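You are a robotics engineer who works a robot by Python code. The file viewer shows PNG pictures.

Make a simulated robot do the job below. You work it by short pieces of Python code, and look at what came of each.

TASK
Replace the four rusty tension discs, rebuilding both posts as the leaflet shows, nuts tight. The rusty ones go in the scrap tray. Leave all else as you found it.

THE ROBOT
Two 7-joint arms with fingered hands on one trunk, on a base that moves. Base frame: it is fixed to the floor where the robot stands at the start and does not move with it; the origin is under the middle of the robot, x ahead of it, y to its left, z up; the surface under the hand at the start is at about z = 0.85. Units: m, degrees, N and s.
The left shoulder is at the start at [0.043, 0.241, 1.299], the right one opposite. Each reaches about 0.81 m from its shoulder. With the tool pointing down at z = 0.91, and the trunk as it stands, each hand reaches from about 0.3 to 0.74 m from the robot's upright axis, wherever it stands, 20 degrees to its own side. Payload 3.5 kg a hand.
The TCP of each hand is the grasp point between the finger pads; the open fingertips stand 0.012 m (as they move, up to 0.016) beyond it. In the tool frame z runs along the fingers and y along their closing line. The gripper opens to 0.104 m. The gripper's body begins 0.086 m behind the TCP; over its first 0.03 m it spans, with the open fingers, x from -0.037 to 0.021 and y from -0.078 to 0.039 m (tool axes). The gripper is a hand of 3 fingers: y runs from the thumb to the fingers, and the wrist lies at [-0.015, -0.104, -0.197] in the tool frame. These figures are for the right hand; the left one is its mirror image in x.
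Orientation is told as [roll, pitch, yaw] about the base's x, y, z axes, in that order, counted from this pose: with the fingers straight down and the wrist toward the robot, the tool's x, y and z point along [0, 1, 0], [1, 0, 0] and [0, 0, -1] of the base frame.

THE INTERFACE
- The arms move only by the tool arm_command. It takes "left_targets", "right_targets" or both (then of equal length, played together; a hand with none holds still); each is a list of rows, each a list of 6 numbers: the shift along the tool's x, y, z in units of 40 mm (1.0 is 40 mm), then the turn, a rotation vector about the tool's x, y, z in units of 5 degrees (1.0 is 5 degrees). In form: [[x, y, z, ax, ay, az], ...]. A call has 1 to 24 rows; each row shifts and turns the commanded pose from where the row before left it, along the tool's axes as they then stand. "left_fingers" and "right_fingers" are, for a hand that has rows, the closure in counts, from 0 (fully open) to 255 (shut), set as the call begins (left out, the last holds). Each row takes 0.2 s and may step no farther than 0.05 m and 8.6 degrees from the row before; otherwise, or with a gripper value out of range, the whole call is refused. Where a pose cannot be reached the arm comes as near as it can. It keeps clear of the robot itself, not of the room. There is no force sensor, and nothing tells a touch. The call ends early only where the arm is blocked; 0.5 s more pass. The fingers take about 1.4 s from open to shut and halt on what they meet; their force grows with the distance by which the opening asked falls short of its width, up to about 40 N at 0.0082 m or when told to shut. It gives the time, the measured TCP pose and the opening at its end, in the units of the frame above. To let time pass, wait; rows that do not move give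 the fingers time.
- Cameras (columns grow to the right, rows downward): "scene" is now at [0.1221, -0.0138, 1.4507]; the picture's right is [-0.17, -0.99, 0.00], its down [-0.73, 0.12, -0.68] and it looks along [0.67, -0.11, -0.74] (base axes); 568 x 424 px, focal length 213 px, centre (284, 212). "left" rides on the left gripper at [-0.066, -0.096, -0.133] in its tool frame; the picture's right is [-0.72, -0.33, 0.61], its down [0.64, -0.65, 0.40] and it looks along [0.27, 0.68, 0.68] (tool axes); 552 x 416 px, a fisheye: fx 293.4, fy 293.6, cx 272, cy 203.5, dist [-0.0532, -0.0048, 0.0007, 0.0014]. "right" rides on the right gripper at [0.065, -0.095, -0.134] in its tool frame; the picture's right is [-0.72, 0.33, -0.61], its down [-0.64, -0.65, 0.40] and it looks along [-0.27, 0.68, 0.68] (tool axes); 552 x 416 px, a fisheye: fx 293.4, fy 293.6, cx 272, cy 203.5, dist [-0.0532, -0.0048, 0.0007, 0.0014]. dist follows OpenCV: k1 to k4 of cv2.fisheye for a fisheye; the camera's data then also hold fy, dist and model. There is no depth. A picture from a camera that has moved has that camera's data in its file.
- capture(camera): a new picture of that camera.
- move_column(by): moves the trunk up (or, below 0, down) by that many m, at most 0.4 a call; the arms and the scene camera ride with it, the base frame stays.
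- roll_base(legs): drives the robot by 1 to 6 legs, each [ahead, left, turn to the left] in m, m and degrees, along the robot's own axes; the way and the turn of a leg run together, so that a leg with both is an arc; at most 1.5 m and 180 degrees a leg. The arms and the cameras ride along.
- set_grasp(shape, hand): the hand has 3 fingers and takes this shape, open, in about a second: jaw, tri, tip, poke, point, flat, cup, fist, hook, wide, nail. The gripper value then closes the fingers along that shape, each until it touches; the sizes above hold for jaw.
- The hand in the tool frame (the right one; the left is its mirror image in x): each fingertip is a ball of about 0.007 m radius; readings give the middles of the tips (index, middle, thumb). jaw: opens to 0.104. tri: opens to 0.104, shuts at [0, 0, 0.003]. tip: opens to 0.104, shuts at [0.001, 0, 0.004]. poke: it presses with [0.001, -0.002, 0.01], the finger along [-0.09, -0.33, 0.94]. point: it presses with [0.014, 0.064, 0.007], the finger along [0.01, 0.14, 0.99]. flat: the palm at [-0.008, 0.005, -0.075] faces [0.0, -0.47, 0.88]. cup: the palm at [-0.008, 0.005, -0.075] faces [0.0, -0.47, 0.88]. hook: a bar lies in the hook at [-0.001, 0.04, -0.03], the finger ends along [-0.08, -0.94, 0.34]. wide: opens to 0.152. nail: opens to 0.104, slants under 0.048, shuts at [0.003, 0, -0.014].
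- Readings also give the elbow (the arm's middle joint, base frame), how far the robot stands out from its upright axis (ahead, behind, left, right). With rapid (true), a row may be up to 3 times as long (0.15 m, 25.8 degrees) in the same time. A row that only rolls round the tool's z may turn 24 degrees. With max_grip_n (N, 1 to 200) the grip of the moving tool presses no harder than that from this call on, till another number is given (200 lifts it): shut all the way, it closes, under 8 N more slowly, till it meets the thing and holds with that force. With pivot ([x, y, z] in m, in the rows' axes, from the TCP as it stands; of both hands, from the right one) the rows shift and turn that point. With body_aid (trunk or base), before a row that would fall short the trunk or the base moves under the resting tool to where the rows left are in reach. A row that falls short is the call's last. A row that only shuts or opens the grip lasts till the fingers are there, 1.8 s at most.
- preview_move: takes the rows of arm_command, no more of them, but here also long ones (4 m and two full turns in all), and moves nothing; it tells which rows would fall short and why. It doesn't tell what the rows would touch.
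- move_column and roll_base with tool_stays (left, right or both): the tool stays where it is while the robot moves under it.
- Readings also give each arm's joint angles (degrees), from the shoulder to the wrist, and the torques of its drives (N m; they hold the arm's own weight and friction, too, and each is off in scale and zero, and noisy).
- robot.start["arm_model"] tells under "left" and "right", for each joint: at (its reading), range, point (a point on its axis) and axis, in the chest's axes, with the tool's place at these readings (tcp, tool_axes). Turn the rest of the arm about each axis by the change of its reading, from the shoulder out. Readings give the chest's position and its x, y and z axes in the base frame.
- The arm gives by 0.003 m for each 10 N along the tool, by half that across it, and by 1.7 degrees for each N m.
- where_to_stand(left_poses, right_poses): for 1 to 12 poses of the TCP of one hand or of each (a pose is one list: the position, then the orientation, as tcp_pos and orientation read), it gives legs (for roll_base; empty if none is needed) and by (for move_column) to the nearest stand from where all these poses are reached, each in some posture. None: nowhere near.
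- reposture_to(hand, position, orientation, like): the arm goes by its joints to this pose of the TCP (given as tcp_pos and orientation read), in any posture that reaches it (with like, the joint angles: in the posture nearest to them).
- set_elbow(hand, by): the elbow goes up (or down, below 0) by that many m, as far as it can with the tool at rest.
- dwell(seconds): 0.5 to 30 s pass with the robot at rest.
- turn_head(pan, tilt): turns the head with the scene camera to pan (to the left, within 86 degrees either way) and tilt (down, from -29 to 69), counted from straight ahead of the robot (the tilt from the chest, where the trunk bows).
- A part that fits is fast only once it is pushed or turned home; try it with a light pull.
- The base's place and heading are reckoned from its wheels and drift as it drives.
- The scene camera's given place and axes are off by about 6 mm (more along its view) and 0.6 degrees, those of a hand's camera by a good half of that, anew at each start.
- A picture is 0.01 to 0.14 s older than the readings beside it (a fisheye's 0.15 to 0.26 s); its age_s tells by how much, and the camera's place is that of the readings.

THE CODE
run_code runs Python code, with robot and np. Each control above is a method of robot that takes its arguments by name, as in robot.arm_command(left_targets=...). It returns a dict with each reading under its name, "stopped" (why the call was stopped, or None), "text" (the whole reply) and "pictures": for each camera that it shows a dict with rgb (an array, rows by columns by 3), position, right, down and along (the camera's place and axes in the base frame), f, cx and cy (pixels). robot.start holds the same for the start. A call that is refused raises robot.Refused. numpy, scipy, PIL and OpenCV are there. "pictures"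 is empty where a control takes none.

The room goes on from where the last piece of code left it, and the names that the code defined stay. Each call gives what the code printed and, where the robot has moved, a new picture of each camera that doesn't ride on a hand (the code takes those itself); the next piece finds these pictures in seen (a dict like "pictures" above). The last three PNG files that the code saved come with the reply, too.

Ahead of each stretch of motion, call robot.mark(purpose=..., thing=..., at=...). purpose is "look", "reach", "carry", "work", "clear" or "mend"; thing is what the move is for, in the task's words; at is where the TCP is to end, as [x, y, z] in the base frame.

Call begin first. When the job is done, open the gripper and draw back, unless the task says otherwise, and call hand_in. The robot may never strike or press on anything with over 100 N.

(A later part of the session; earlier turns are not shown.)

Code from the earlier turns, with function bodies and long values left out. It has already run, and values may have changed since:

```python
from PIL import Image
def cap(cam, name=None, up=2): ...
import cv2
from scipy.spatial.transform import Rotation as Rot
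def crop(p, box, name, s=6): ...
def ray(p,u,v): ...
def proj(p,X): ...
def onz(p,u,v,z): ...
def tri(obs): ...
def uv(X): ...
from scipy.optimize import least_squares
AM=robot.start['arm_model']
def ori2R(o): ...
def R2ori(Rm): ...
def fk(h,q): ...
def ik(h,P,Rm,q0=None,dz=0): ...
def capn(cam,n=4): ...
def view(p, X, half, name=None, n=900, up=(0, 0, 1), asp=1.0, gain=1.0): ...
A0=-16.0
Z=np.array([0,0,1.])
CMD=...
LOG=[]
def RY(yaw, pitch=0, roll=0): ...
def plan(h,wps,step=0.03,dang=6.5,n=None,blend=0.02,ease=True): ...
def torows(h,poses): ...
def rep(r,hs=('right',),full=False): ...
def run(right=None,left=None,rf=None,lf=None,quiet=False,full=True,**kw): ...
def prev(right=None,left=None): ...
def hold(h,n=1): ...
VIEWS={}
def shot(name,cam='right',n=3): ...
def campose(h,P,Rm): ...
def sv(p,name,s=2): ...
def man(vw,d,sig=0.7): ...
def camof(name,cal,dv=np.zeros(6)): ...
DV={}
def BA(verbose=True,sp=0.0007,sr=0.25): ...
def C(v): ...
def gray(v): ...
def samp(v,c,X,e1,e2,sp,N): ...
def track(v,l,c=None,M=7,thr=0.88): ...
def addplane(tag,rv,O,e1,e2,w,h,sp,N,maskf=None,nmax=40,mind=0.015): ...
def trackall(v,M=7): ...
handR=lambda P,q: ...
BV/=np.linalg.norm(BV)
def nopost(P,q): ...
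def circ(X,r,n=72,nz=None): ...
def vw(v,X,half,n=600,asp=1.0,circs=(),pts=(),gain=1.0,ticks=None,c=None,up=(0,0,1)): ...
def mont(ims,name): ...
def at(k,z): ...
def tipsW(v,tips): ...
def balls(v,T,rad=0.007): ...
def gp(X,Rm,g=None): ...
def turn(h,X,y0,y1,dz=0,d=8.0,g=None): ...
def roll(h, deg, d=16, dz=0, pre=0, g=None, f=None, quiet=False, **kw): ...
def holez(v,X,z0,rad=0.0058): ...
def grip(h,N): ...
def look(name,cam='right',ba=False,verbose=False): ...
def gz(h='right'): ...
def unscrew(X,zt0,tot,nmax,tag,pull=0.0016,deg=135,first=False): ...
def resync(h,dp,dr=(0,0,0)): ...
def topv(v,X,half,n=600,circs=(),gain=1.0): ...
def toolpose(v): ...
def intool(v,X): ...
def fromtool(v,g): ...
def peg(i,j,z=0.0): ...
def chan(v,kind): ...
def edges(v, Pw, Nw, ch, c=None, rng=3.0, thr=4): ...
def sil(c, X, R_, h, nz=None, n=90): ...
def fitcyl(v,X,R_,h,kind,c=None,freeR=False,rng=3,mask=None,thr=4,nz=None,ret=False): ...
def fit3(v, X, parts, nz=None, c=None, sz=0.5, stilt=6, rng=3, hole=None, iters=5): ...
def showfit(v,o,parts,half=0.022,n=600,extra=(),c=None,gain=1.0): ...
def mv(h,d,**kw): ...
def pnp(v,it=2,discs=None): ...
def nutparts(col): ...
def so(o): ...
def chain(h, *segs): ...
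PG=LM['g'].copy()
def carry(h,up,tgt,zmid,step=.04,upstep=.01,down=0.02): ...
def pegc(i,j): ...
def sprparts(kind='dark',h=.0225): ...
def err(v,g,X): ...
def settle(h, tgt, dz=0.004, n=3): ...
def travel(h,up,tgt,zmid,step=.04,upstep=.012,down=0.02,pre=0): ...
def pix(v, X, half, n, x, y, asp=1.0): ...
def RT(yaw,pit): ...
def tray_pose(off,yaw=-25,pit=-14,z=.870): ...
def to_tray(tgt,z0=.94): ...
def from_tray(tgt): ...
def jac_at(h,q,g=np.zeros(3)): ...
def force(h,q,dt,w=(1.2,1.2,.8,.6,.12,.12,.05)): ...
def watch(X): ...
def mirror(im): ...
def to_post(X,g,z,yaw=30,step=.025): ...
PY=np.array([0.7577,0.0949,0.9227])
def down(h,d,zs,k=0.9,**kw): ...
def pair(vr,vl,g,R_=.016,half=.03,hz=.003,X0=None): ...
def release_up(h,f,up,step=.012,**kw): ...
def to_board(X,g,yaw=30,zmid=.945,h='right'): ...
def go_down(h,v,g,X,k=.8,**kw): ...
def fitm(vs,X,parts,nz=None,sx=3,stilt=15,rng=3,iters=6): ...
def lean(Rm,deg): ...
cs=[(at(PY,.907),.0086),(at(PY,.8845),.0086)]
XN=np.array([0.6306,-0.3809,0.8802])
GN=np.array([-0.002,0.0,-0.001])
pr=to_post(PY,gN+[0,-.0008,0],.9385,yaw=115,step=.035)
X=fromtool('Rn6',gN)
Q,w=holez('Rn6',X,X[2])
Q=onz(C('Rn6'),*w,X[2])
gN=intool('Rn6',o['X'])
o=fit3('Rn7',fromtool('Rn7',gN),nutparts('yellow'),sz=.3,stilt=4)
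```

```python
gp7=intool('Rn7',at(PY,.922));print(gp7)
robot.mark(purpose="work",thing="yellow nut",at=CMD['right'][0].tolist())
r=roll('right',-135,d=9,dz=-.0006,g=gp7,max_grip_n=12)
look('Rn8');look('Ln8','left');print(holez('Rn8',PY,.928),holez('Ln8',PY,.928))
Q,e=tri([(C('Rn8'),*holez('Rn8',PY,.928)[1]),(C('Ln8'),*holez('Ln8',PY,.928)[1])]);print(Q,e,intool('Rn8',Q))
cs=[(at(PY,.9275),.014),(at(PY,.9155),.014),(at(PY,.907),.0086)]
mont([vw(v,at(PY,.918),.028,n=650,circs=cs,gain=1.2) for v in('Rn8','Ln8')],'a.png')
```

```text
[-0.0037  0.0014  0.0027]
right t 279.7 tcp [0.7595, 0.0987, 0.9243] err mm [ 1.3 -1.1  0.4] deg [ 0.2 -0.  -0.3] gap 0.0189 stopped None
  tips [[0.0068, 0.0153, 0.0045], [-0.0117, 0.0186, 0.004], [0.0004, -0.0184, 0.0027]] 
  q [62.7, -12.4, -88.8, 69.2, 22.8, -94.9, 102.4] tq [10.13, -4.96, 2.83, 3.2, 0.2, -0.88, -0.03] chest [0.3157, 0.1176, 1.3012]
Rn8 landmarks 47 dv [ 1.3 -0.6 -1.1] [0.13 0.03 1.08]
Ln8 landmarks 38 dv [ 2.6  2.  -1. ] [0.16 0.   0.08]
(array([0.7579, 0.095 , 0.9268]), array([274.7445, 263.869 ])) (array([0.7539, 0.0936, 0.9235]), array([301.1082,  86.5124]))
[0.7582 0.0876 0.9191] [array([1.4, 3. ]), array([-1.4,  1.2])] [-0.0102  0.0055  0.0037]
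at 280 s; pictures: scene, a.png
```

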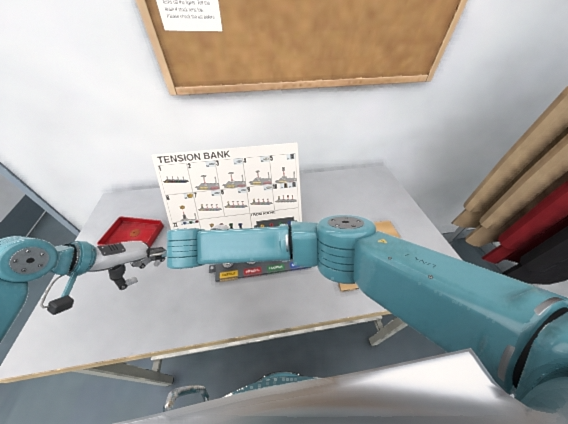

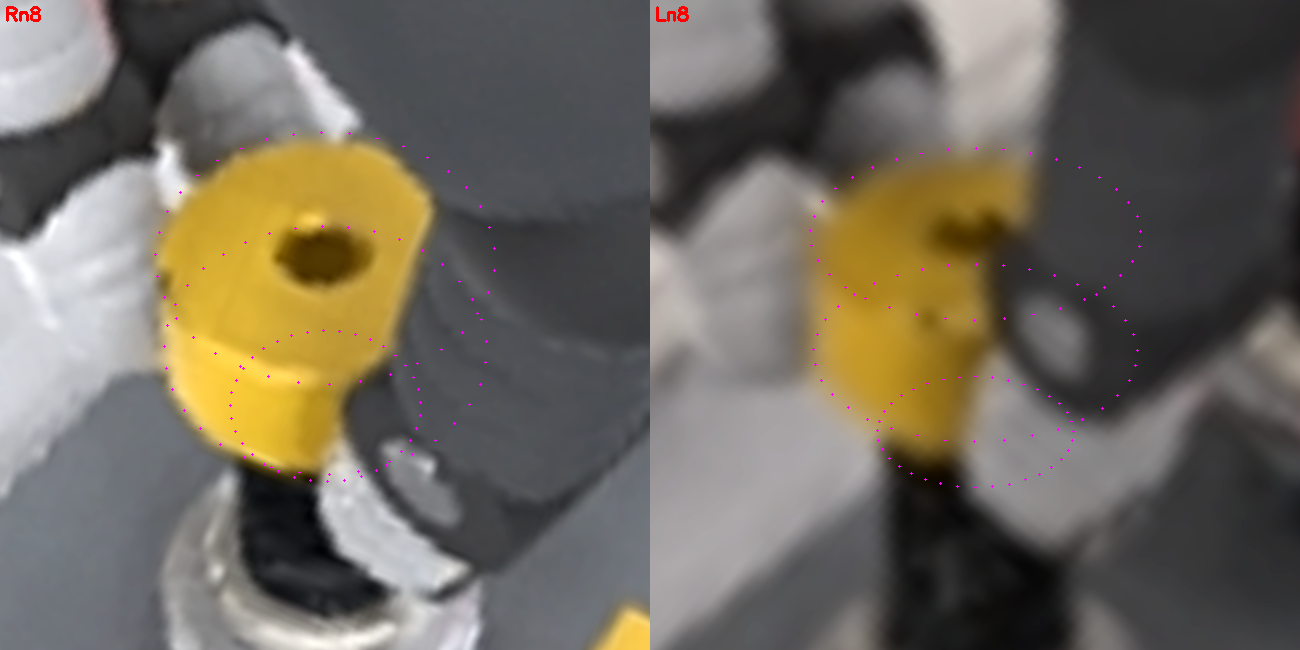

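```python
GT=np.array([-0.0024,0.0007,0.005])
def roll(h,deg,d=16,dz=0,pre=0,g=None,f=None,quiet=False,shift=None,**kw):
    g=GT if g is None else g
    n=int(np.ceil(abs(deg)/d))+1;w=np.ones(n);w[0]=w[-1]=.5;w/=w.sum()
    P,Rm=CMD[h];sh=np.zeros(3) if shift is None else Rm.T@np.asarray(shift)
    rows=[[0,0,0,0,0,0] for _ in range(pre)]
    if pre: rows[-1]=[float(x) for x in sh/.04]+[0,0,0]
    rows+=[[0,0,float(-dz*k/0.04),0,0,float(-deg*k/5)] for k in w]
    a={h+'_targets':rows,'pivot':[float(x) for x in g]};a.update(kw)
    if f is not None: a[h+'_fingers']=f
    r=robot.arm_command(**a)
    X=P+Rm@(g+sh)-Rm[:,2]*dz;R2_=Rm@Rot.from_rotvec([0,0,-np.radians(deg)]).as_matrix();CMD[h]=[X-R2_@g,R2_]
    LOG.append(({h:[CMD[h][0].copy(),CMD[h][1].copy()] for h in CMD},{k:v for k,v in r.items() if k!='pictures'}))
    if r['stopped']: print('STOPPED',r['text'])
    if not quiet: rep(r,[h],True)
    return r
def tz(r,h='right'):
    # torque about the tool axis and force, from wrist drives (raw)
    return r[h+'_joint torques'][4:]
OFFC=np.array([0.0003,-0.0008,-0.0003])  # running estimate of actual minus commanded
def back(X,ztop,deg,tag=None):
    global OFFC
    want=at(X,ztop-.0065)-OFFC;sh=want-(CMD['right'][0]+CMD['right'][1]@GT)
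    r=roll('right',deg,pre=2,f=163,d=18,shift=sh,quiet=True)
    v=tag+'o';shot(v,n=2);pnp(v);OFFC=OFFC*.5+.5*DV[v][:3]
    return r,v
def screw(X,z,tot,n,tag,deg=135,N=15):
    for i in range(n):
        r,v0=back(X,z,deg,f'{tag}{tot}');z0=holez(v0,X,z)[0]
        grip('right',N)
        r=roll('right',-deg,d=11,dz=-deg/360*.001,quiet=True);tot+=deg
        if r['stopped']: break
        v=f'{tag}{tot}';shot(v,n=2);pnp(v);Q,w=holez(v,X,z);z=Q[2]
        print(tot,'before',z0,'after',Q,'dv open',(DV[v0][:3]*1e3).round(1),'dv',(DV[v][:3]*1e3).round(1),np.degrees(DV[v][5]).round(1),r['right_joint torques'][4:],r['right_fingertips'])
    return tot,z,v
tot,z,v=screw(PY,.927,135,3,'Ty')
mont([vw(v,at(PY,.918),.028,n=600,circs=[(at(PY,z),.014)],gain=1.1)],'a.png')
```

```text
270 before [0.7579 0.0948 0.9269] after [0.7577 0.0949 0.9262] dv open [ 0.4 -0.7  0.7] dv [0.5 0.  0.4] 0.0 [-0.32, -0.3, 0.1] [[0.0061, 0.0167, 0.0038], [-0.0107, 0.0177, 0.0043], [-0.0002, -0.0178, 0.003]]
405 before [0.7579 0.0948 0.9263] after [0.7577 0.0949 0.9261] dv open [0.4 0.1 0.8] dv [ 0.8 -0.8  1. ] 2.6 [0.27, -0.52, 0.01] [[0.0059, 0.016, 0.005], [-0.0111, 0.0165, 0.0044], [-0.0004, -0.0193, 0.0036]]
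540 before [0.7579 0.0948 0.926 ] after [0.7576 0.0949 0.9256] dv open [-0.3 -1.2  0.3] dv [1.  0.2 0.8] 0.1 [-0.55, -0.77, 0.05] [[0.0068, 0.0164, 0.0031], [-0.0098, 0.0173, 0.0041], [0.0004, -0.0194, 0.0034]]
at 305 s; pictures: scene, a.png
```

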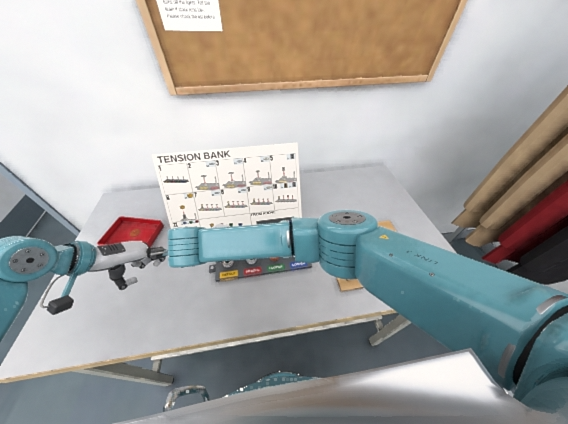

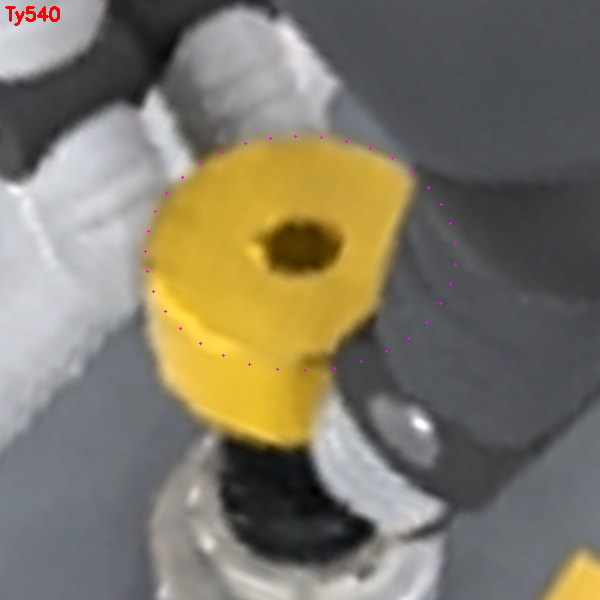

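```python
tot,z,v=screw(PY,z,tot,4,'Ty')
print(holez('R4',PY,.9236),holez('R3',PY,.9236))
```

```text
675 before [0.7581 0.0947 0.9257] after [0.7578 0.0949 0.9252] dv open [ 0.6 -1.   1.5] dv [ 0.4 -0.8  1.5] 0.6 [-0.63, 0.39, 0.17] [[0.0079, 0.0153, 0.0035], [-0.012, 0.0163, 0.0041], [0.0008, -0.018, 0.0041]]
810 before [0.7579 0.0948 0.9253] after [0.7577 0.0949 0.9247] dv open [ 0.5 -1.2  2. ] dv [ 0.4 -0.5  1.6] 0.7 [-0.02, 0.11, 0.05] [[0.0065, 0.0154, 0.004], [-0.0112, 0.0171, 0.0039], [0.0, -0.0181, 0.0025]]
945 before [0.7579 0.0948 0.9248] after [0.7577 0.0949 0.9246] dv open [ 0.8 -0.2  2. ] dv [ 1.2 -0.2  2. ] 1.6 [-0.2, -0.05, 0.17] [[0.0056, 0.0155, 0.0038], [-0.0106, 0.0167, 0.0041], [0.0002, -0.0187, 0.0032]]
1080 before [0.758  0.0947 0.9246] after [0.7577 0.0949 0.9242] dv open [ 1.2 -1.   2.6] dv [ 0.8 -0.3  2.7] 0.8 [-0.05, -0.63, 0.03] [[0.006, 0.0161, 0.0045], [-0.012, 0.0166, 0.0036], [-0.0001, -0.018, 0.0028]]
(array([0.7578, 0.0949, 0.9228]), array([270.1719, 261.5125])) (array([0.7577, 0.0949, 0.9231]), array([242.7229, 269.2721]))
at 337 s; pictures: scene
```

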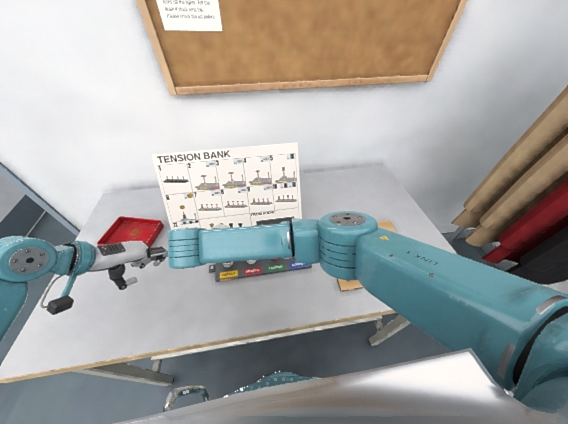

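```python
tot,z,v=screw(PY,z,tot,2,'Ty')
```

```text
1215 before [0.758  0.0948 0.924 ] after [0.7577 0.0949 0.924 ] dv open [ 0.3 -0.3  3.2] dv [ 0.9 -0.1  3.5] 1.5 [-0.02, -0.5, 0.03] [[0.0076, 0.0159, 0.0027], [-0.011, 0.0179, 0.0045], [0.0015, -0.0173, 0.0012]]
1350 before [0.7578 0.0948 0.9237] after [0.7574 0.0948 0.9235] dv open [ 0.4 -0.4  3.4] dv [ 1.  -0.2  3. ] 2.0 [-0.16, -0.31, -0.02] [[0.0057, 0.0161, 0.0035], [-0.0119, 0.0162, 0.0037], [-0.0001, -0.0192, 0.0025]]
at 354 s; pictures: scene
```

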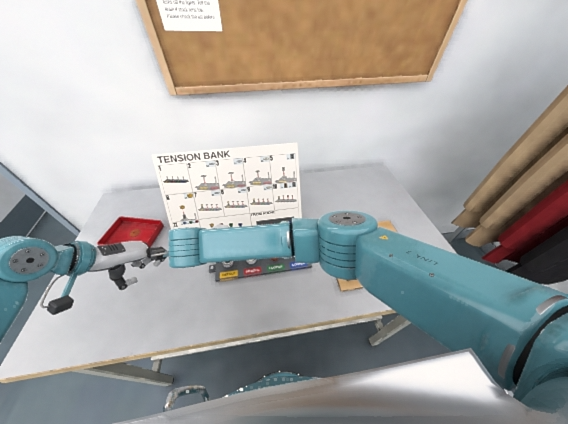

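```python
def mz(r,h='right'):
    # torque about the tool axis from all drives, relative to the arm's weight (rough)
    q=r[h+'_joint angles'];return r[h+'_joint torques'][4:]
def piece(X,deg,tag,N=25):
    global tot
    r=roll('right',-deg,d=9,dz=-deg/360*.001,quiet=True,max_grip_n=N);tot+=deg
    v=f'{tag}{tot}';shot(v,n=3);n=pnp(v);Q,w=holez(v,X,.923)
    dr=np.degrees(Rot.from_matrix(ori2R(r['right_orientation'])@CMD['right'][1].T).as_rotvec()).round(1)
    print(tot,n,'z %.4f'%Q[2],'yaw lag',dr[2],np.degrees(DV[v][5]).round(1),r['right_joint torques'][4:],r['right_fingertips'],r['stopped'])
    return v
def nutcrop(v): return np.array(Image.fromarray(VIEWS[v]['rgb']).crop((232,225,312,305)).resize((400,400),Image.BICUBIC))
r,v0=back(PY,z,135,f'Ty{tot}');grip('right',25);shot('Tg',n=3)
vs=['Tg']+[piece(PY,45,'Ty') for _ in range(3)]
mont([nutcrop(v) for v in vs],'a.png')
```

```text
1395 15 z 0.9231 yaw lag 0.6 1.9 [-0.27, 0.85, 0.07] [[0.0069, 0.0152, 0.0038], [-0.0105, 0.0166, 0.0036], [0.001, -0.0187, 0.0014]] None
1440 26 z 0.9235 yaw lag 0.7 0.9 [-0.68, -0.09, 0.12] [[0.0065, 0.0174, 0.0042], [-0.0116, 0.0183, 0.0037], [0.0006, -0.0171, 0.0022]] None
1485 45 z 0.9231 yaw lag 0.8 3.1 [-0.34, -0.51, 0.04] [[0.0058, 0.016, 0.0038], [-0.0116, 0.0163, 0.0037], [0.0006, -0.0171, 0.0022]] None
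at 363 s; pictures: scene, a.png
```

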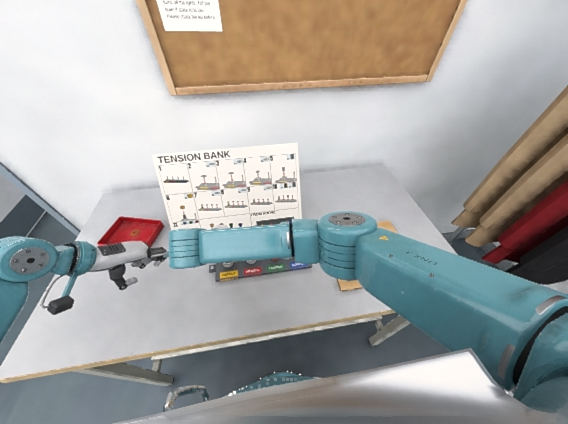

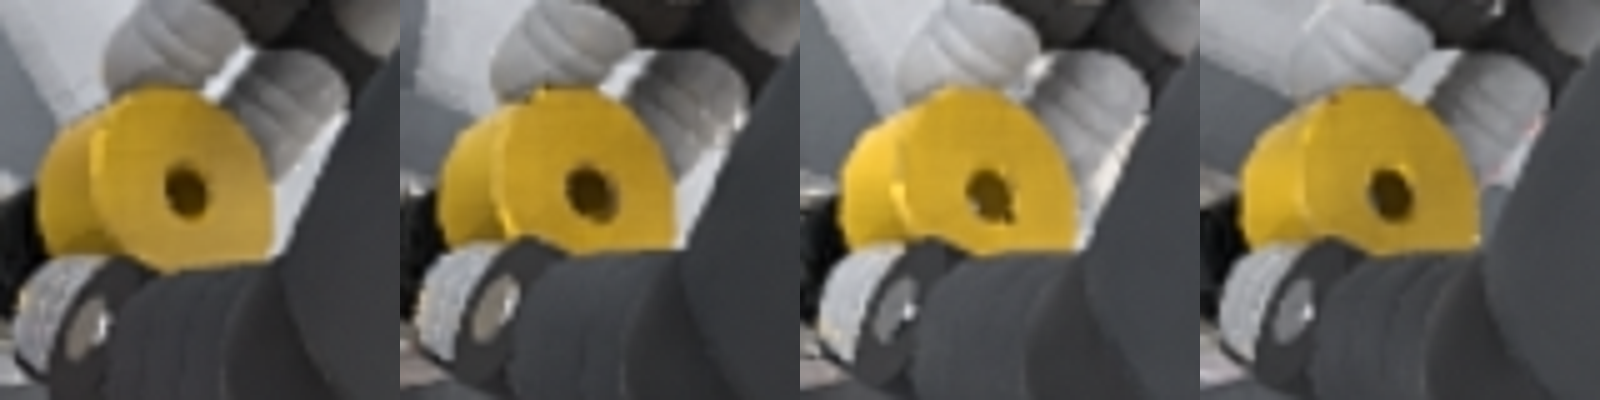

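```python
def wristT(r,h='right'):
    q=r[h+'_joint angles'];m=AM[h];Rm=np.eye(3);A=[]
    for i in range(7):
        ax=np.array(m['axis'][i]);ax=ax/np.linalg.norm(ax);A.append(Rm@ax)
        Rm=Rm@Rot.from_rotvec(ax*np.radians(q[i]-m['at'][i])).as_matrix()
    Rt=Rm@np.array(m['tool_axes']).T;A=np.array(A[4:])@Rt
    return np.linalg.solve(A,np.array(r[h+'_joint torques'][4:]))
rr=np.array([0.015-.002,0.104,0.197+.005])
def Mz(r): return wristT(r)@rr/rr[2]   # + = clockwise from above
def yawof(c): return round(R2ori(c['right'][1])[2]-A0)
for c,r in LOG:
    if (8<r['t']<96 or r['t']>276): print(r['t'],'yaw',yawof(c),'gap',r['right_finger_gap'],'Mz %.2f'%Mz(r),end=' | ' if r['right_finger_gap']>.03 else '\n')
```

```text
8.5 yaw -20 gap 0.0409 Mz 0.10 | 10.0 yaw -20 gap 0.0194 Mz 0.06
13.6 yaw 100 gap 0.0183 Mz -0.11
17.0 yaw -20 gap 0.0393 Mz 0.02 | 18.3 yaw -20 gap 0.0232 Mz 0.10
21.8 yaw 115 gap 0.0204 Mz -0.11
25.3 yaw -20 gap 0.0396 Mz 0.05 | 26.8 yaw -20 gap 0.0251 Mz 0.11
30.2 yaw 115 gap 0.0217 Mz -0.07
33.7 yaw -20 gap 0.0381 Mz 0.14 | 35.0 yaw -20 gap 0.0242 Mz 0.12
38.3 yaw 115 gap 0.0201 Mz -0.05
41.8 yaw -20 gap 0.0378 Mz 0.12 | 43.0 yaw -20 gap 0.0198 Mz 0.08
46.2 yaw 115 gap 0.0181 Mz -0.05
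49.9 yaw -20 gap 0.0369 Mz 0.01 | 51.4 yaw -20 gap 0.0198 Mz 0.06
54.7 yaw 115 gap 0.0195 Mz 0.01
58.2 yaw -20 gap 0.0385 Mz 0.02 | 59.7 yaw -20 gap 0.0216 Mz 0.05
63.0 yaw 115 gap 0.0199 Mz -0.11
66.5 yaw -20 gap 0.0379 Mz 0.12 | 68.0 yaw -20 gap 0.0196 Mz 0.08
71.2 yaw 115 gap 0.0185 Mz -0.08
74.8 yaw -20 gap 0.0384 Mz 0.07 | 76.2 yaw -20 gap 0.0229 Mz 0.05
79.4 yaw 115 gap 0.0212 Mz -0.05
82.9 yaw -20 gap 0.0366 Mz 0.09 | 84.0 yaw -20 gap 0.0209 Mz 0.05
87.3 yaw 115 gap 0.0206 Mz 0.04
90.9 yaw -20 gap 0.038 Mz 0.11 | 92.2 yaw -20 gap 0.0219 Mz 0.13
95.4 yaw 115 gap 0.0201 Mz -0.06
276.2 yaw 115 gap 0.0185 Mz -0.07
279.7 yaw -20 gap 0.0189 Mz 0.14
283.2 yaw 115 gap 0.0387 Mz 0.06 | 284.8 yaw 115 gap 0.0214 Mz 0.01
288.1 yaw -20 gap 0.0211 Mz 0.13
291.8 yaw 115 gap 0.0373 Mz 0.08 | 293.3 yaw 115 gap 0.0188 Mz 0.06
296.4 yaw -20 gap 0.0174 Mz 0.13
300.0 yaw 115 gap 0.0373 Mz -0.02 | 301.3 yaw 115 gap 0.0207 Mz -0.05
304.6 yaw -20 gap 0.0214 Mz 0.13
308.1 yaw 115 gap 0.0372 Mz 0.06 | 309.5 yaw 115 gap 0.0223 Mz 0.04
312.7 yaw -20 gap 0.0198 Mz 0.06
316.4 yaw 115 gap 0.0369 Mz 0.00 | 317.9 yaw 115 gap 0.0213 Mz 0.01
321.0 yaw -20 gap 0.0205 Mz 0.03
324.6 yaw 115 gap 0.0387 Mz 0.09 | 325.9 yaw 115 gap 0.0221 Mz -0.01
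329.1 yaw -20 gap 0.0202 Mz 0.18
332.7 yaw 115 gap 0.0363 Mz 0.04 | 333.8 yaw 115 gap 0.0226 Mz 0.02
337.1 yaw -20 gap 0.0202 Mz 0.14
340.6 yaw 115 gap 0.039 Mz -0.02 | 342.3 yaw 115 gap 0.0229 Mz 0.01
345.5 yaw -20 gap 0.0221 Mz 0.12
349.1 yaw 115 gap 0.0374 Mz 0.04 | 350.5 yaw 115 gap 0.0218 Mz -0.01
353.7 yaw -20 gap 0.0204 Mz 0.01
357.2 yaw 115 gap 0.0383 Mz -0.07 | 358.5 yaw 115 gap 0.0224 Mz -0.02
360.1 yaw 70 gap 0.02 Mz 0.12
361.8 yaw 25 gap 0.0201 Mz 0.14
363.3 yaw -20 gap 0.0199 Mz 0.10
at 363 s; pictures: none, as the robot has not moved
```

```python
def piece(X,deg,tag,N=25):
    global tot
    r=roll('right',-deg,d=9,dz=-deg/360*.001,quiet=True,max_grip_n=N);tot+=deg
    v=f'{tag}{tot}';shot(v,n=3);n=pnp(v);Q,w=holez(v,X,.923)
    print(tot,n,'z %.4f'%Q[2],'Mz %.2f'%Mz(r),r['right_fingertips'],r['stopped'])
    return v,Mz(r)
r,v0=back(PY,.9231,135,f'Ty{tot}');grip('right',25);vs=[]
for _ in range(3):
    v,m=piece(PY,45,'Ty');vs.append(v)
    if m>.25: break
mont([nutcrop(v) for v in vs],'a.png')
```

```text
1530 14 z 0.9226 Mz 0.05 [[0.0046, 0.0144, 0.0042], [-0.0119, 0.016, 0.0044], [0.0016, -0.0169, 0.002]] None
1575 26 z 0.9231 Mz 0.13 [[0.0071, 0.0139, 0.0046], [-0.0104, 0.016, 0.0046], [-0.0007, -0.0182, 0.0016]] None
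1620 46 z 0.9230 Mz 0.22 [[0.007, 0.0142, 0.0044], [-0.0119, 0.0161, 0.0017], [-0.0007, -0.0182, 0.0016]] None
at 373 s; pictures: scene, a.png
```

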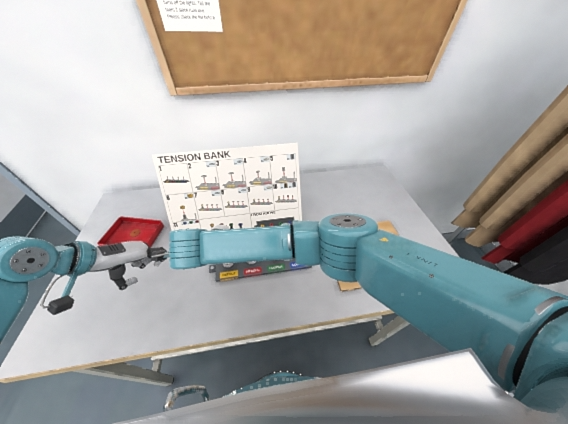

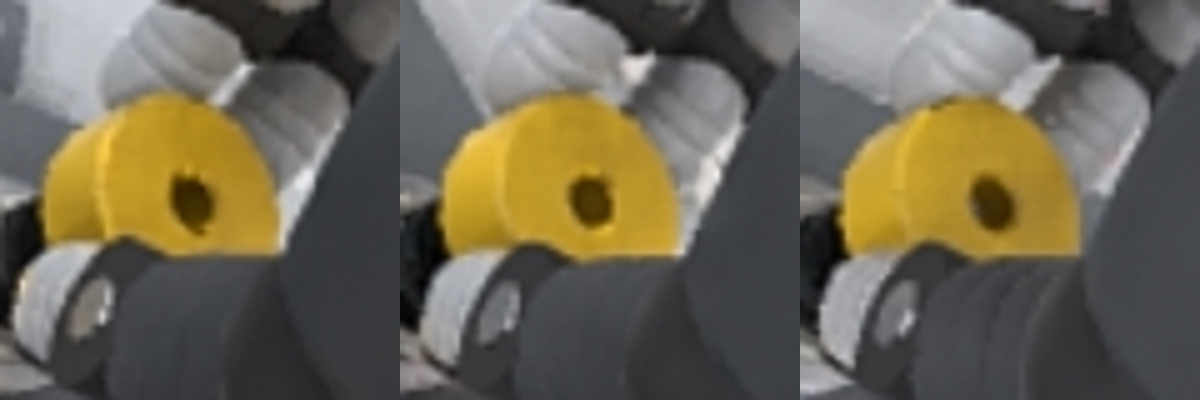

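```python
def nutz(v,X,z0,col='yellow'):
    c=C(v);ch=chan(v,col);x=np.array([0,0,0.])
    rt=np.cross(at(X,z0)-c['position'],Z);rt/=np.linalg.norm(rt)
    for it in range(4):
        P,N,near=sil(c,at(X,z0+x[0]*1e-3)+rt*x[2]*1e-3,.0138+x[1]*1e-3,.0118,None,180);m,nn,ok,gm=edges(v,P,N,ch,c,2.5,10)
        ok&=(near==np.roll(near,1))&(near==np.roll(near,-1));Nn=(N-P)/.0005
        s=least_squares(lambda d:np.r_[np.sum((proj(c,P+Z*d[0]*1e-3+Nn*d[1]*1e-3+rt*d[2]*1e-3)-m)*nn,1)[ok],d[1:]*.5],np.zeros(3),loss='cauchy',f_scale=.3);x+=s.x
    return round(z0*1e3+x[0],2),round(x[1],2),round(x[2],2),int(ok.sum())
for v in['R3','R4','R6','R8']+[f'Ty{t}' for t in(810,945,1080,1215,1350,1485,1620)]+[f'Ty{t}o' for t in(810,945,1080,1215,1350,1485)]:
    if v[0]=='R': pnp(v)
    print(v,nutz(v,PY,.9235),'%.2f'%(holez(v,PY,.9235)[0][2]*1e3))
```

```text
R3 (np.float64(922.13), np.float64(0.5), np.float64(0.07), 175) 923.07
R4 (np.float64(921.86), np.float64(0.44), np.float64(0.18), 120) 922.79
R6 (np.float64(922.29), np.float64(0.4), np.float64(0.03), 173) 923.33
R8 (np.float64(922.57), np.float64(0.25), np.float64(-0.09), 173) 923.72
Ty810 (np.float64(923.95), np.float64(0.37), np.float64(0.02), 116) 924.73
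Ty945 (np.float64(923.72), np.float64(0.54), np.float64(0.28), 113) 924.57
Ty1080 (np.float64(923.23), np.float64(0.46), np.float64(0.18), 115) 924.16
Ty1215 (np.float64(922.96), np.float64(0.54), np.float64(0.31), 111) 923.99
Ty1350 (np.float64(922.49), np.float64(0.47), np.float64(0.13), 114) 923.51
Ty1485 (np.float64(922.23), np.float64(0.36), np.float64(0.01), 113) 923.08
Ty1620 (np.float64(921.8), np.float64(0.39), np.float64(0.2), 109) 923.04
Ty810o (np.float64(923.67), np.float64(-0.01), np.float64(0.32), 158) 924.83
Ty945o (np.float64(923.76), np.float64(-0.31), np.float64(0.27), 176) 924.59
Ty1080o (np.float64(923.08), np.float64(-0.08), np.float64(0.38), 154) 924.03
Ty1215o (np.float64(922.45), np.float64(0.04), np.float64(0.46), 152) 923.72
Ty1350o (np.float64(922.67), np.float64(-0.28), np.float64(0.26), 176) 923.31
Ty1485o (np.float64(922.18), np.float64(-0.2), np.float64(0.21), 176) 923.04
at 373 s; pictures: none, as the robot has not moved
```

```python
def piece(X,deg,tag,N=25,col='yellow'):
    global tot
    r=roll('right',-deg,d=9,dz=-deg/360*.0005,quiet=True,max_grip_n=N);tot+=deg
    v=f'{tag}{tot}';shot(v,n=3);n=pnp(v)
    print(tot,n,'z',nutz(v,X,.9225,col)[0],'Mz %.2f'%Mz(r),r['right_fingertips'],r['stopped'])
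    return v,Mz(r)
r,v0=back(PY,.9224,90,f'Ty{tot}');grip('right',30);vs=[];ms=[]
for _ in range(3):
    v,m=piece(PY,30,'Ty',30);vs.append(v);ms.append(m)
    if m>.35: break
mont([nutcrop(v) for v in vs],'a.png')
```

```text
1650 19 z 921.34 Mz 0.18 [[0.0087, 0.0118, 0.0026], [-0.0114, 0.0182, 0.0031], [-0.001, -0.016, 0.0017]] None
1680 32 z 921.97 Mz 0.24 [[0.0152, 0.0062, 0.0003], [-0.0107, 0.0174, 0.004], [0.0096, -0.0016, -0.0014]] None
1710 1 z 910.29 Mz 0.33 [[0.0049, 0.0077, 0.0026], [-0.0096, 0.0161, 0.0053], [0.0078, 0.0034, -0.0034]] None
at 382 s; pictures: scene, a.png
```

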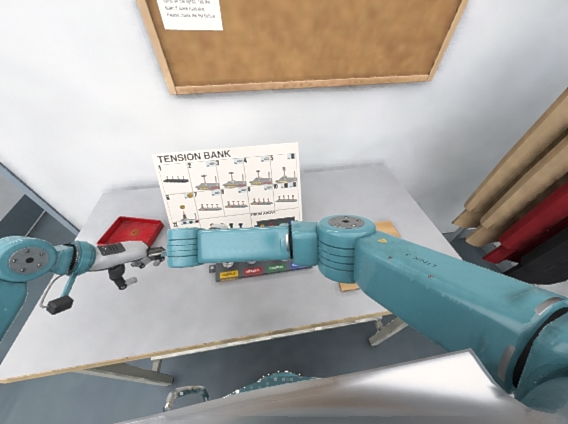

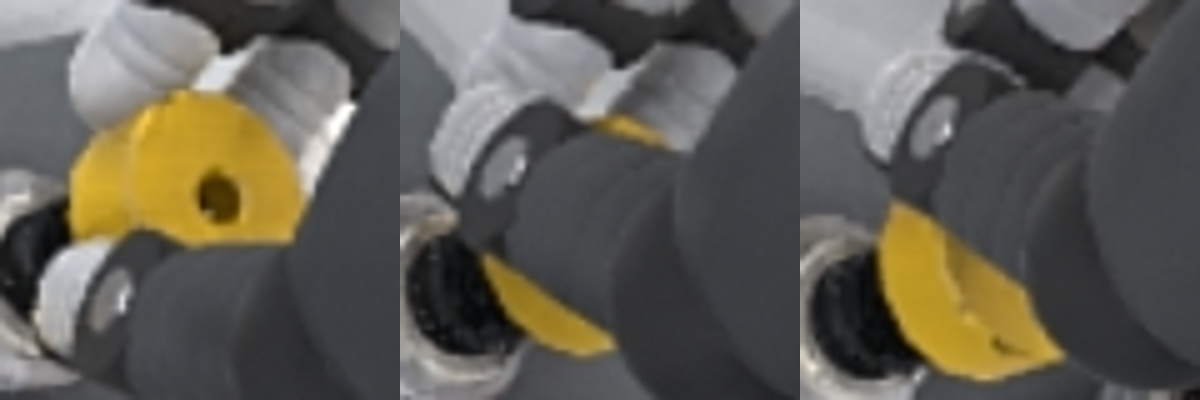

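```python
for c,r in LOG[-5:]:
    print(r['t'],((np.array(r['right_tcp_pos'])-c['right'][0])*1e3).round(1),np.degrees(Rot.from_matrix(ori2R(r['right_orientation'])@c['right'][1].T).as_rotvec()).round(1),r['right_joint torques'],r['right_fingertips'])
print(OFFC,[ (v,(DV[v][:3]*1e3).round(1)) for v in('Ty1620o','Ty1650','Ty1680')])
look('Lx1','left')
mont([vw('Lx1',at(PY,.92),.05,n=700,circs=[(at(PY,.9228),.014)],gain=1.3),cv2.resize(VIEWS['Ty1710']['rgb'],(928,700))],'a.png')
```

```text
376.4 [-2.1 -1.   4.6] [ 0.  -0.3  0.7] [13.17, -0.56, 3.88, 1.33, 0.04, 0.45, 0.08] [[0.0053, 0.0259, 0.0044], [-0.0107, 0.0262, 0.0043], [-0.0004, -0.0274, 0.0033]]
377.9 [-3.2 -0.9  5.3] [ 0.  -0.3  0.7] [14.43, -1.02, 5.41, 1.24, -0.05, 0.93, 0.16] [[0.0085, 0.0139, 0.0024], [-0.011, 0.0182, 0.003], [0.0008, -0.0163, 0.0025]]
379.4 [-3.9  0.5  3.2] [0.5 0.2 1.1] [14.46, 0.23, 5.2, -0.44, -1.1, -0.16, 0.06] [[0.0087, 0.0118, 0.0026], [-0.0114, 0.0182, 0.0031], [-0.001, -0.016, 0.0017]]
380.9 [1.5 3.4 4.7] [ 0.7 -0.4  1.3] [11.28, 2.26, 2.29, -0.04, -0.16, -2.35, -0.2] [[0.0152, 0.0062, 0.0003], [-0.0107, 0.0174, 0.004], [0.0096, -0.0016, -0.0014]]
382.3 [6.  3.  6.4] [ 0.5 -0.6  1.3] [6.64, -0.73, 0.56, 1.77, 1.77, -3.99, -0.49] [[0.0049, 0.0077, 0.0026], [-0.0096, 0.0161, 0.0053], [0.0078, 0.0034, -0.0034]]
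[ 0.0001 -0.0009  0.0037] [('Ty1620o', array([ 0.1, -0.6,  3.5])), ('Ty1650', array([-2.8,  1. ,  2.9])), ('Ty1680', array([0.9, 5. , 3.9]))]
Lx1 landmarks 25 dv [ 3.1  2.1 -1.5] [ 0.2  -0.02  0.25]
at 382 s; pictures: a.png
```

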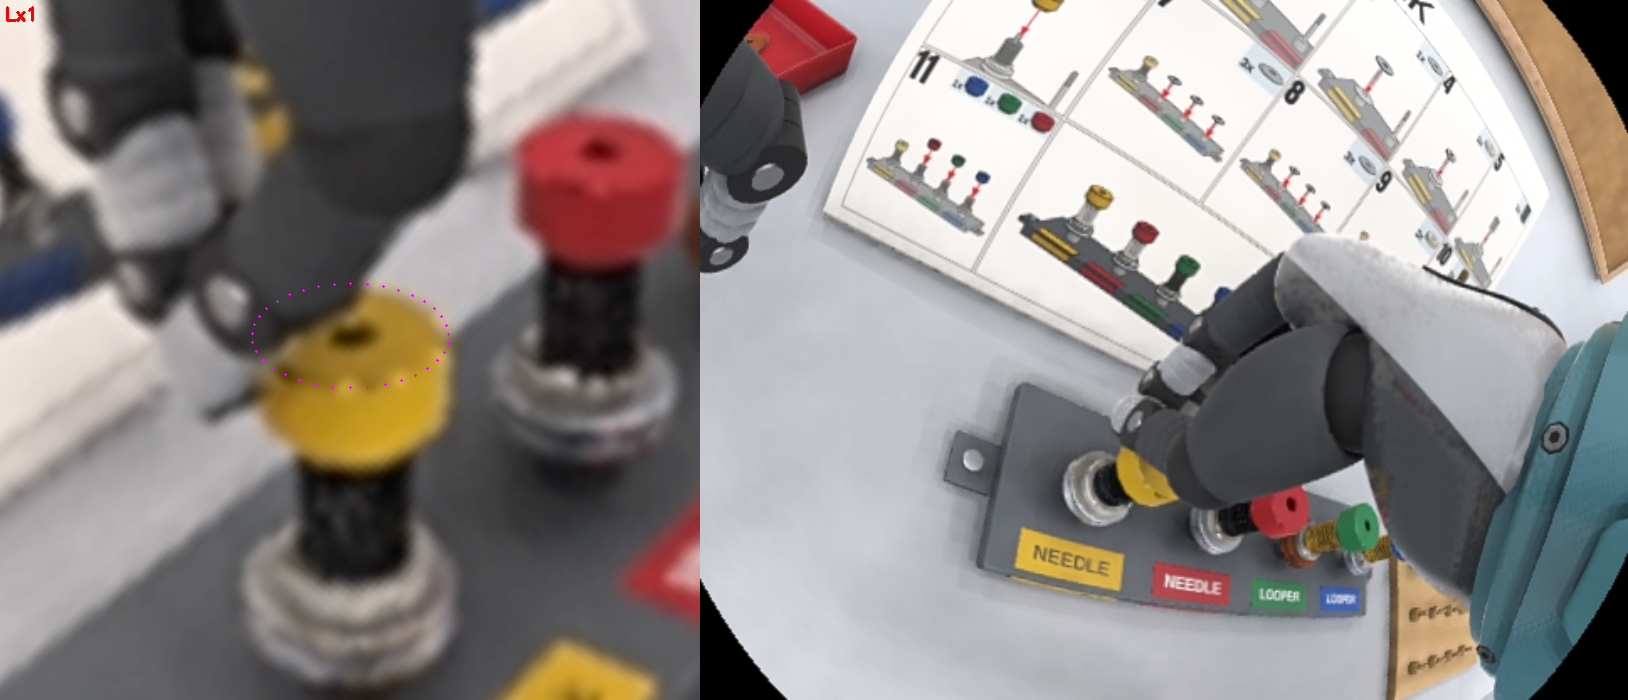

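```python
resync('right',OFFC);OFFC=np.zeros(3)
robot.mark(purpose="mend",thing="yellow nut",at=gp(at(PY,.9165),RY(70),GT)[0].tolist())
r=run(right=mv('right',.018*Z,n=3),max_grip_n=3)
GT=np.array([-0.0020,0.0007,0.005])
tgt=gp(at(PY,.9165),RY(70),GT)
pr=chain('right',lambda:hold('right',2),lambda:plan('right',[(tgt[0]+.016*Z,tgt[1])],dang=8),lambda:plan('right',[(tgt[0]+.004*Z,None)],step=.006,ease=False),lambda:settle('right',tgt,.004,2))
r=run(right=pr,rf=160)
look('Tz0');look('Lx2','left');print(nutz('Tz0',PY,.9225),intool('Tz0',at(PY,.9165)))
T=tipsW('Tz0',r['right_fingertips'])
mont([vw(v,at(PY,.915),.035,n=700,circs=[(at(PY,.9228),.014)]+balls(v,T),gain=1.2) for v in('Tz0','Lx2')],'a.png')
```

```text
right t 383.3 tcp [0.7576, 0.0966, 0.9395] err mm [-1.  -1.   0.9] deg [0.  0.  0.7] gap 0.0049 stopped None
  tips [[0.0062, 0.0073, 0.0027], [-0.011, 0.0085, 0.0028], [0.0018, -0.0033, 0.0008]] 
  q [63.8, -11.5, -87.3, 72.3, 23.2, -97.0, 100.9] tq [11.74, -3.51, 2.81, 1.94, -0.35, -0.31, 0.03] chest [0.3134, 0.1179, 1.3002]
right t 388.6 tcp [0.756, 0.0948, 0.9215] err mm [ 0.3 -0.7  0. ] deg [-0.1 -0.1  1. ] gap 0.0383 stopped None
  tips [[0.0069, 0.0257, 0.0034], [-0.0108, 0.0257, 0.0038], [0.0001, -0.0273, 0.0027]] 
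  q [74.8, 7.7, -98.7, 76.8, 71.8, -38.3, 3.1] tq [12.89, -1.29, 3.92, 1.0, 0.12, 0.51, 0.04] chest [0.3137, 0.1176, 1.3]
Tz0 landmarks 14 dv [ 0.6 -0.5 -0.2] [-0.08 -0.23  1.1 ]
Lx2 landmarks 36 dv [ 2.1  1.8 -0.6] [ 0.18 -0.03  0.09]
(np.float64(921.28), np.float64(0.01), np.float64(0.16), 176) [-0.0012  0.0007  0.0048]
at 389 s; pictures: scene, a.png
```

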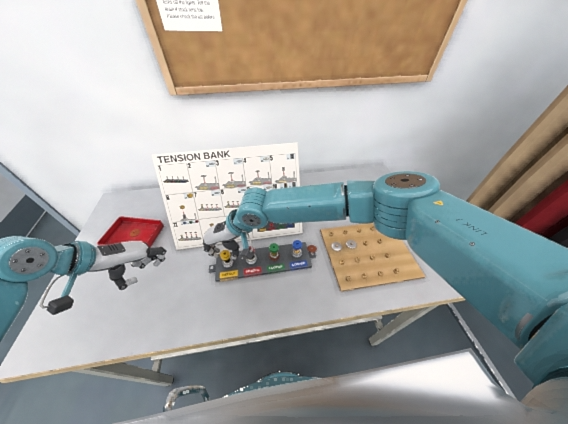

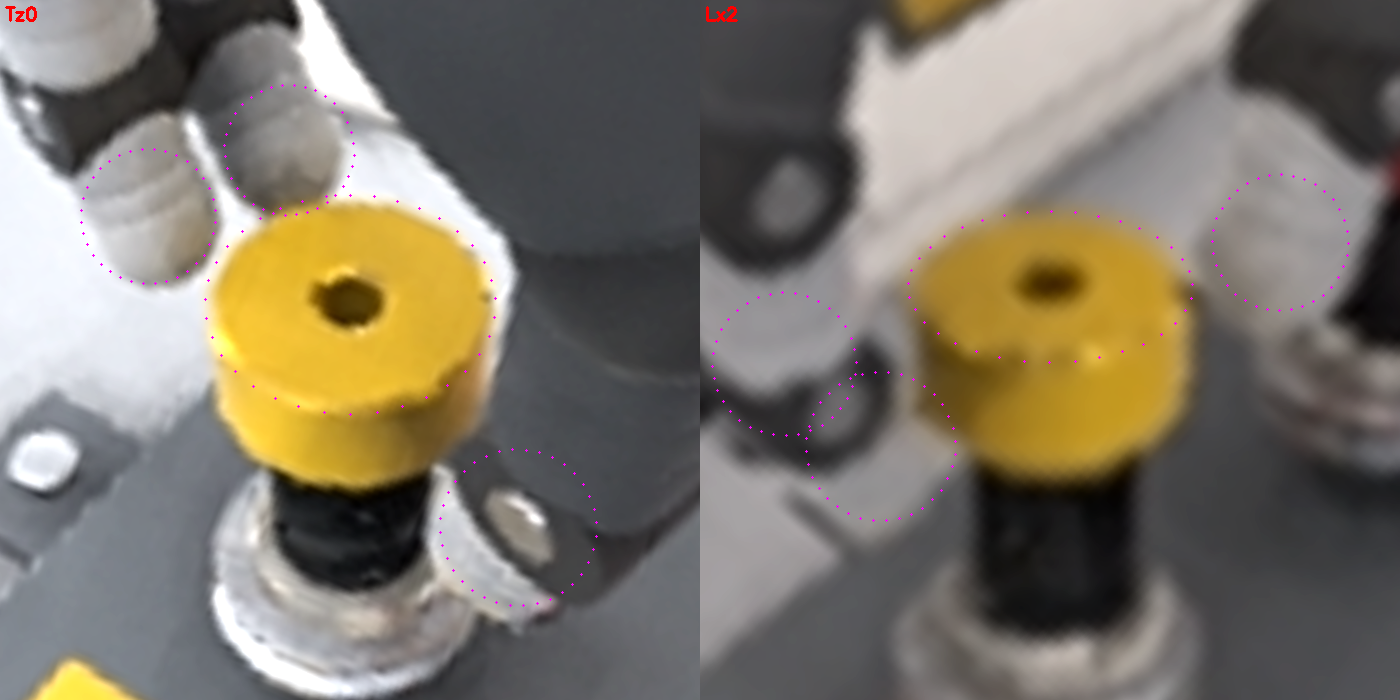

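```python
def asym(r): t=r['right_fingertips'];return (t[0][1]-t[1][1])*1e3
r=run(right=hold('right'),rf=255,max_grip_n=18);print('Mz %.2f'%Mz(r));vs=[]
for _ in range(3):
    v,m=piece(PY,30,'Ty',18);vs.append(v);r=LOG[-1][1];print('   dv',(DV[v][:3]*1e3).round(1),np.degrees(DV[v][5]).round(1),r['right_joint torques'][4:])
    if abs(asym(r))>3.5 or np.linalg.norm(DV[v][:2])>.003: break
mont([nutcrop(v) for v in vs],'a.png')
```

```text
right t 389.9 tcp [0.7563, 0.0952, 0.9215] err mm [ 0.6 -0.3  0. ] deg [ 0.  -0.1  1. ] gap 0.0211 stopped None
  tips [[0.0073, 0.0156, 0.0044], [-0.0109, 0.0165, 0.0041], [-0.0005, -0.0203, 0.0027]] 
  q [74.8, 7.6, -98.7, 76.8, 71.8, -38.3, 3.1] tq [12.93, -0.02, 3.92, 1.35, 0.13, 0.25, 0.08] chest [0.3138, 0.1177, 1.3]
Mz 0.05
1740 19 z 921.49 Mz 0.35 [[0.0059, 0.0139, 0.0047], [-0.0104, 0.018, 0.004], [-0.005, -0.0186, 0.002]] None
   dv [-1.   1.9 -0.7] 3.1 [-0.62, -0.71, 0.14]
at 391 s; pictures: scene, a.png
```

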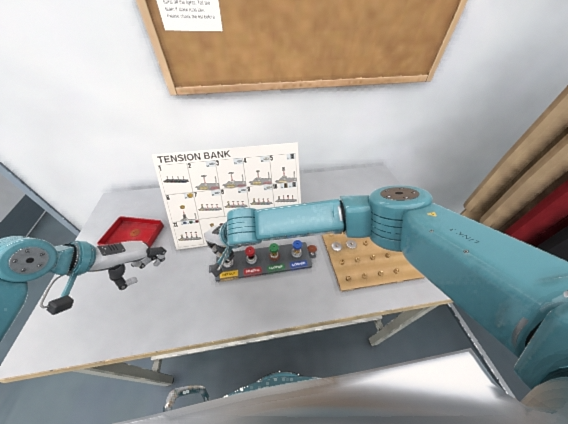

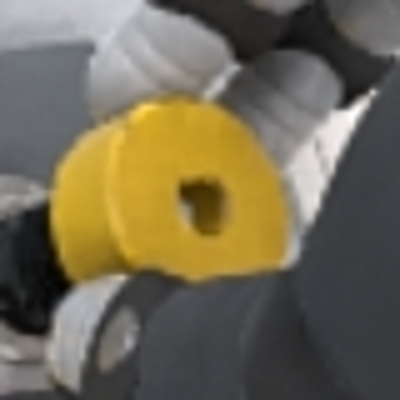

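```python
for v in('L2','L3'): pnp(v)
print([(v,round(holez(v,PY,.9228)[0][2]*1e3,2),nutz(v,PY,.9225)[0]) for v in('L1','L2','L3','Lx2')])
robot.mark(purpose="work",thing="yellow nut",at=CMD['right'][0].tolist())
r=roll('right',10,pre=2,f=163,quiet=True)
r=run(right=hold('right'),rf=255,max_grip_n=20);print('Mz %.2f'%Mz(r));shot('Tz1',n=3)
v,m=piece(PY,20,'Ty',20);print('   dv',(DV[v][:3]*1e3).round(1),np.degrees(DV[v][5]).round(1))
mont([nutcrop(v) for v in('Tz1',v)],'a.png')
```

```text
[('L1', np.float64(923.19), np.float64(921.88)), ('L2', np.float64(922.85), np.float64(922.23)), ('L3', np.float64(922.97), np.float64(922.59)), ('Lx2', np.float64(922.92), np.float64(922.03))]
right t 394.8 tcp [0.7556, 0.0956, 0.9226] err mm [-0.4 -0.6  1.1] deg [ 0.1 -0.   0.8] gap 0.0209 stopped None
  tips [[0.0064, 0.0164, 0.0044], [-0.0112, 0.0173, 0.004], [0.0002, -0.018, 0.0031]] 
  q [72.8, 7.8, -98.0, 83.9, 46.3, -46.7, 41.1] tq [13.08, -1.06, 4.24, 1.45, -0.04, 0.13, 0.08] chest [0.3139, 0.1175, 1.3016]
Mz 0.08
1760 23 z 921.8 Mz 0.36 [[0.0068, 0.0153, 0.0031], [-0.0101, 0.0172, 0.0038], [-0.004, -0.0183, 0.0018]] None
   dv [-0.7  1.5 -0.2] 1.6
at 396 s; pictures: scene, a.png
```

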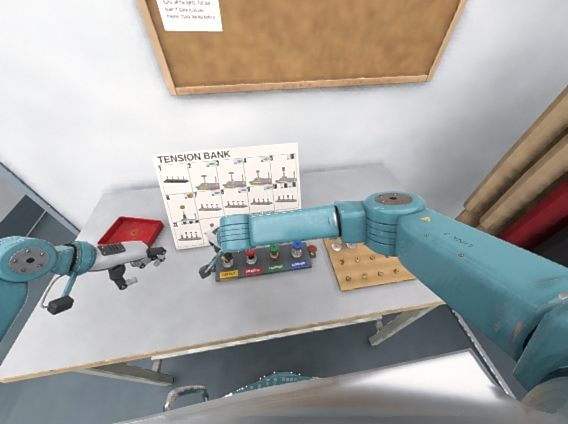

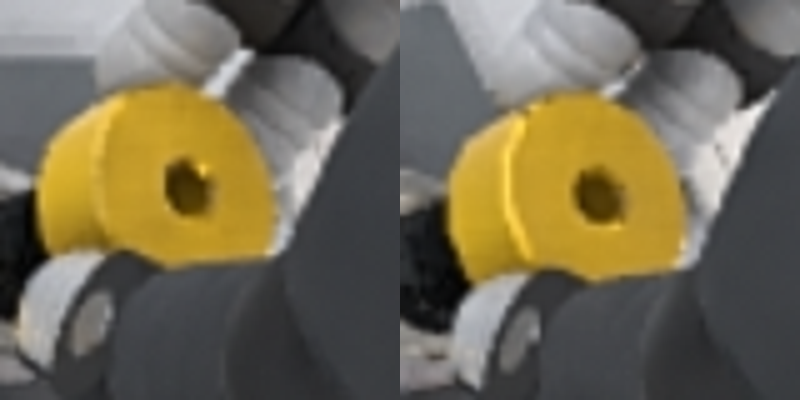

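```python
resync('right',[0.0003,-0.0005,0],[0,0,0.9])
robot.mark(purpose="clear",thing="yellow nut",at=(CMD['right'][0]+.025*Z).tolist())
r=release_up('right',160,.024)
tgt=gp(at(PG,.9165+.018),RY(-30),GT);P=CMD['right'][0].copy()
pr=chain('right',lambda:plan('right',[(at(P,.955),None),(at(tgt[0],.955),tgt[1]),(tgt[0]+.004*Z,None)],step=.03,dang=8,blend=.02),lambda:settle('right',tgt,.004,2))
robot.mark(purpose="reach",thing="green nut",at=tgt[0].tolist())
r=run(right=pr)
look('G0');look('LG0','left')
obs=[(C(v),*holez(v,PG,.922)[1]) for v in('G0','R1','R2','L1')];Q,e=tri(obs);print(Q,e,PG,(PY-Q)@BV)
mont([vw('G0',at(PG,.905),.04,n=700,circs=[(Q,.014)]),vw('LG0',at(PY,.895),.04,n=700,gain=1.2)],'a.png')
prev(right=chain('right',lambda:[gp(at(PG,.9165),RY(-30),GT)],lambda:turn('right',at(PG,.9165),-30,122,g=GT)))
```

```text
right t 401.4 tcp [0.721, -0.0384, 0.9402] err mm [-0.2 -0.2  0.7] deg [0.3 0.1 0.1] gap 0.0392 stopped None
  tips [[0.0063, 0.027, 0.0047], [-0.0113, 0.0274, 0.0047], [-0.0006, -0.0263, 0.0033]] 
  q [63.7, 12.0, -86.4, 96.8, 26.2, -104.4, 109.3] tq [11.59, -0.8, 3.44, 2.27, -0.45, -0.19, 0.05] chest [0.3129, 0.1178, 1.2998]
G0 landmarks 24 dv [-0.1  2.3  0.8] [0.12 0.1  0.12]
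LG0 landmarks 43 dv [ 2.3  1.8 -0.9] [ 0.16 -0.01  0.09]
[ 0.7199 -0.0395  0.9234] [array([ 0.2, -0.5]), array([0.1, 0. ]), array([-0.5,  0.2]), array([-0., -0.])] [ 0.7203 -0.0401  0.9211] 0.1396335157123984
every row is in reach
right fingertips at the last pose, as now bent (base frame): [[0.704, -0.017, 0.918], [0.72, -0.012, 0.918], [0.724, -0.067, 0.919]]
at 401 s; pictures: scene, a.png
```

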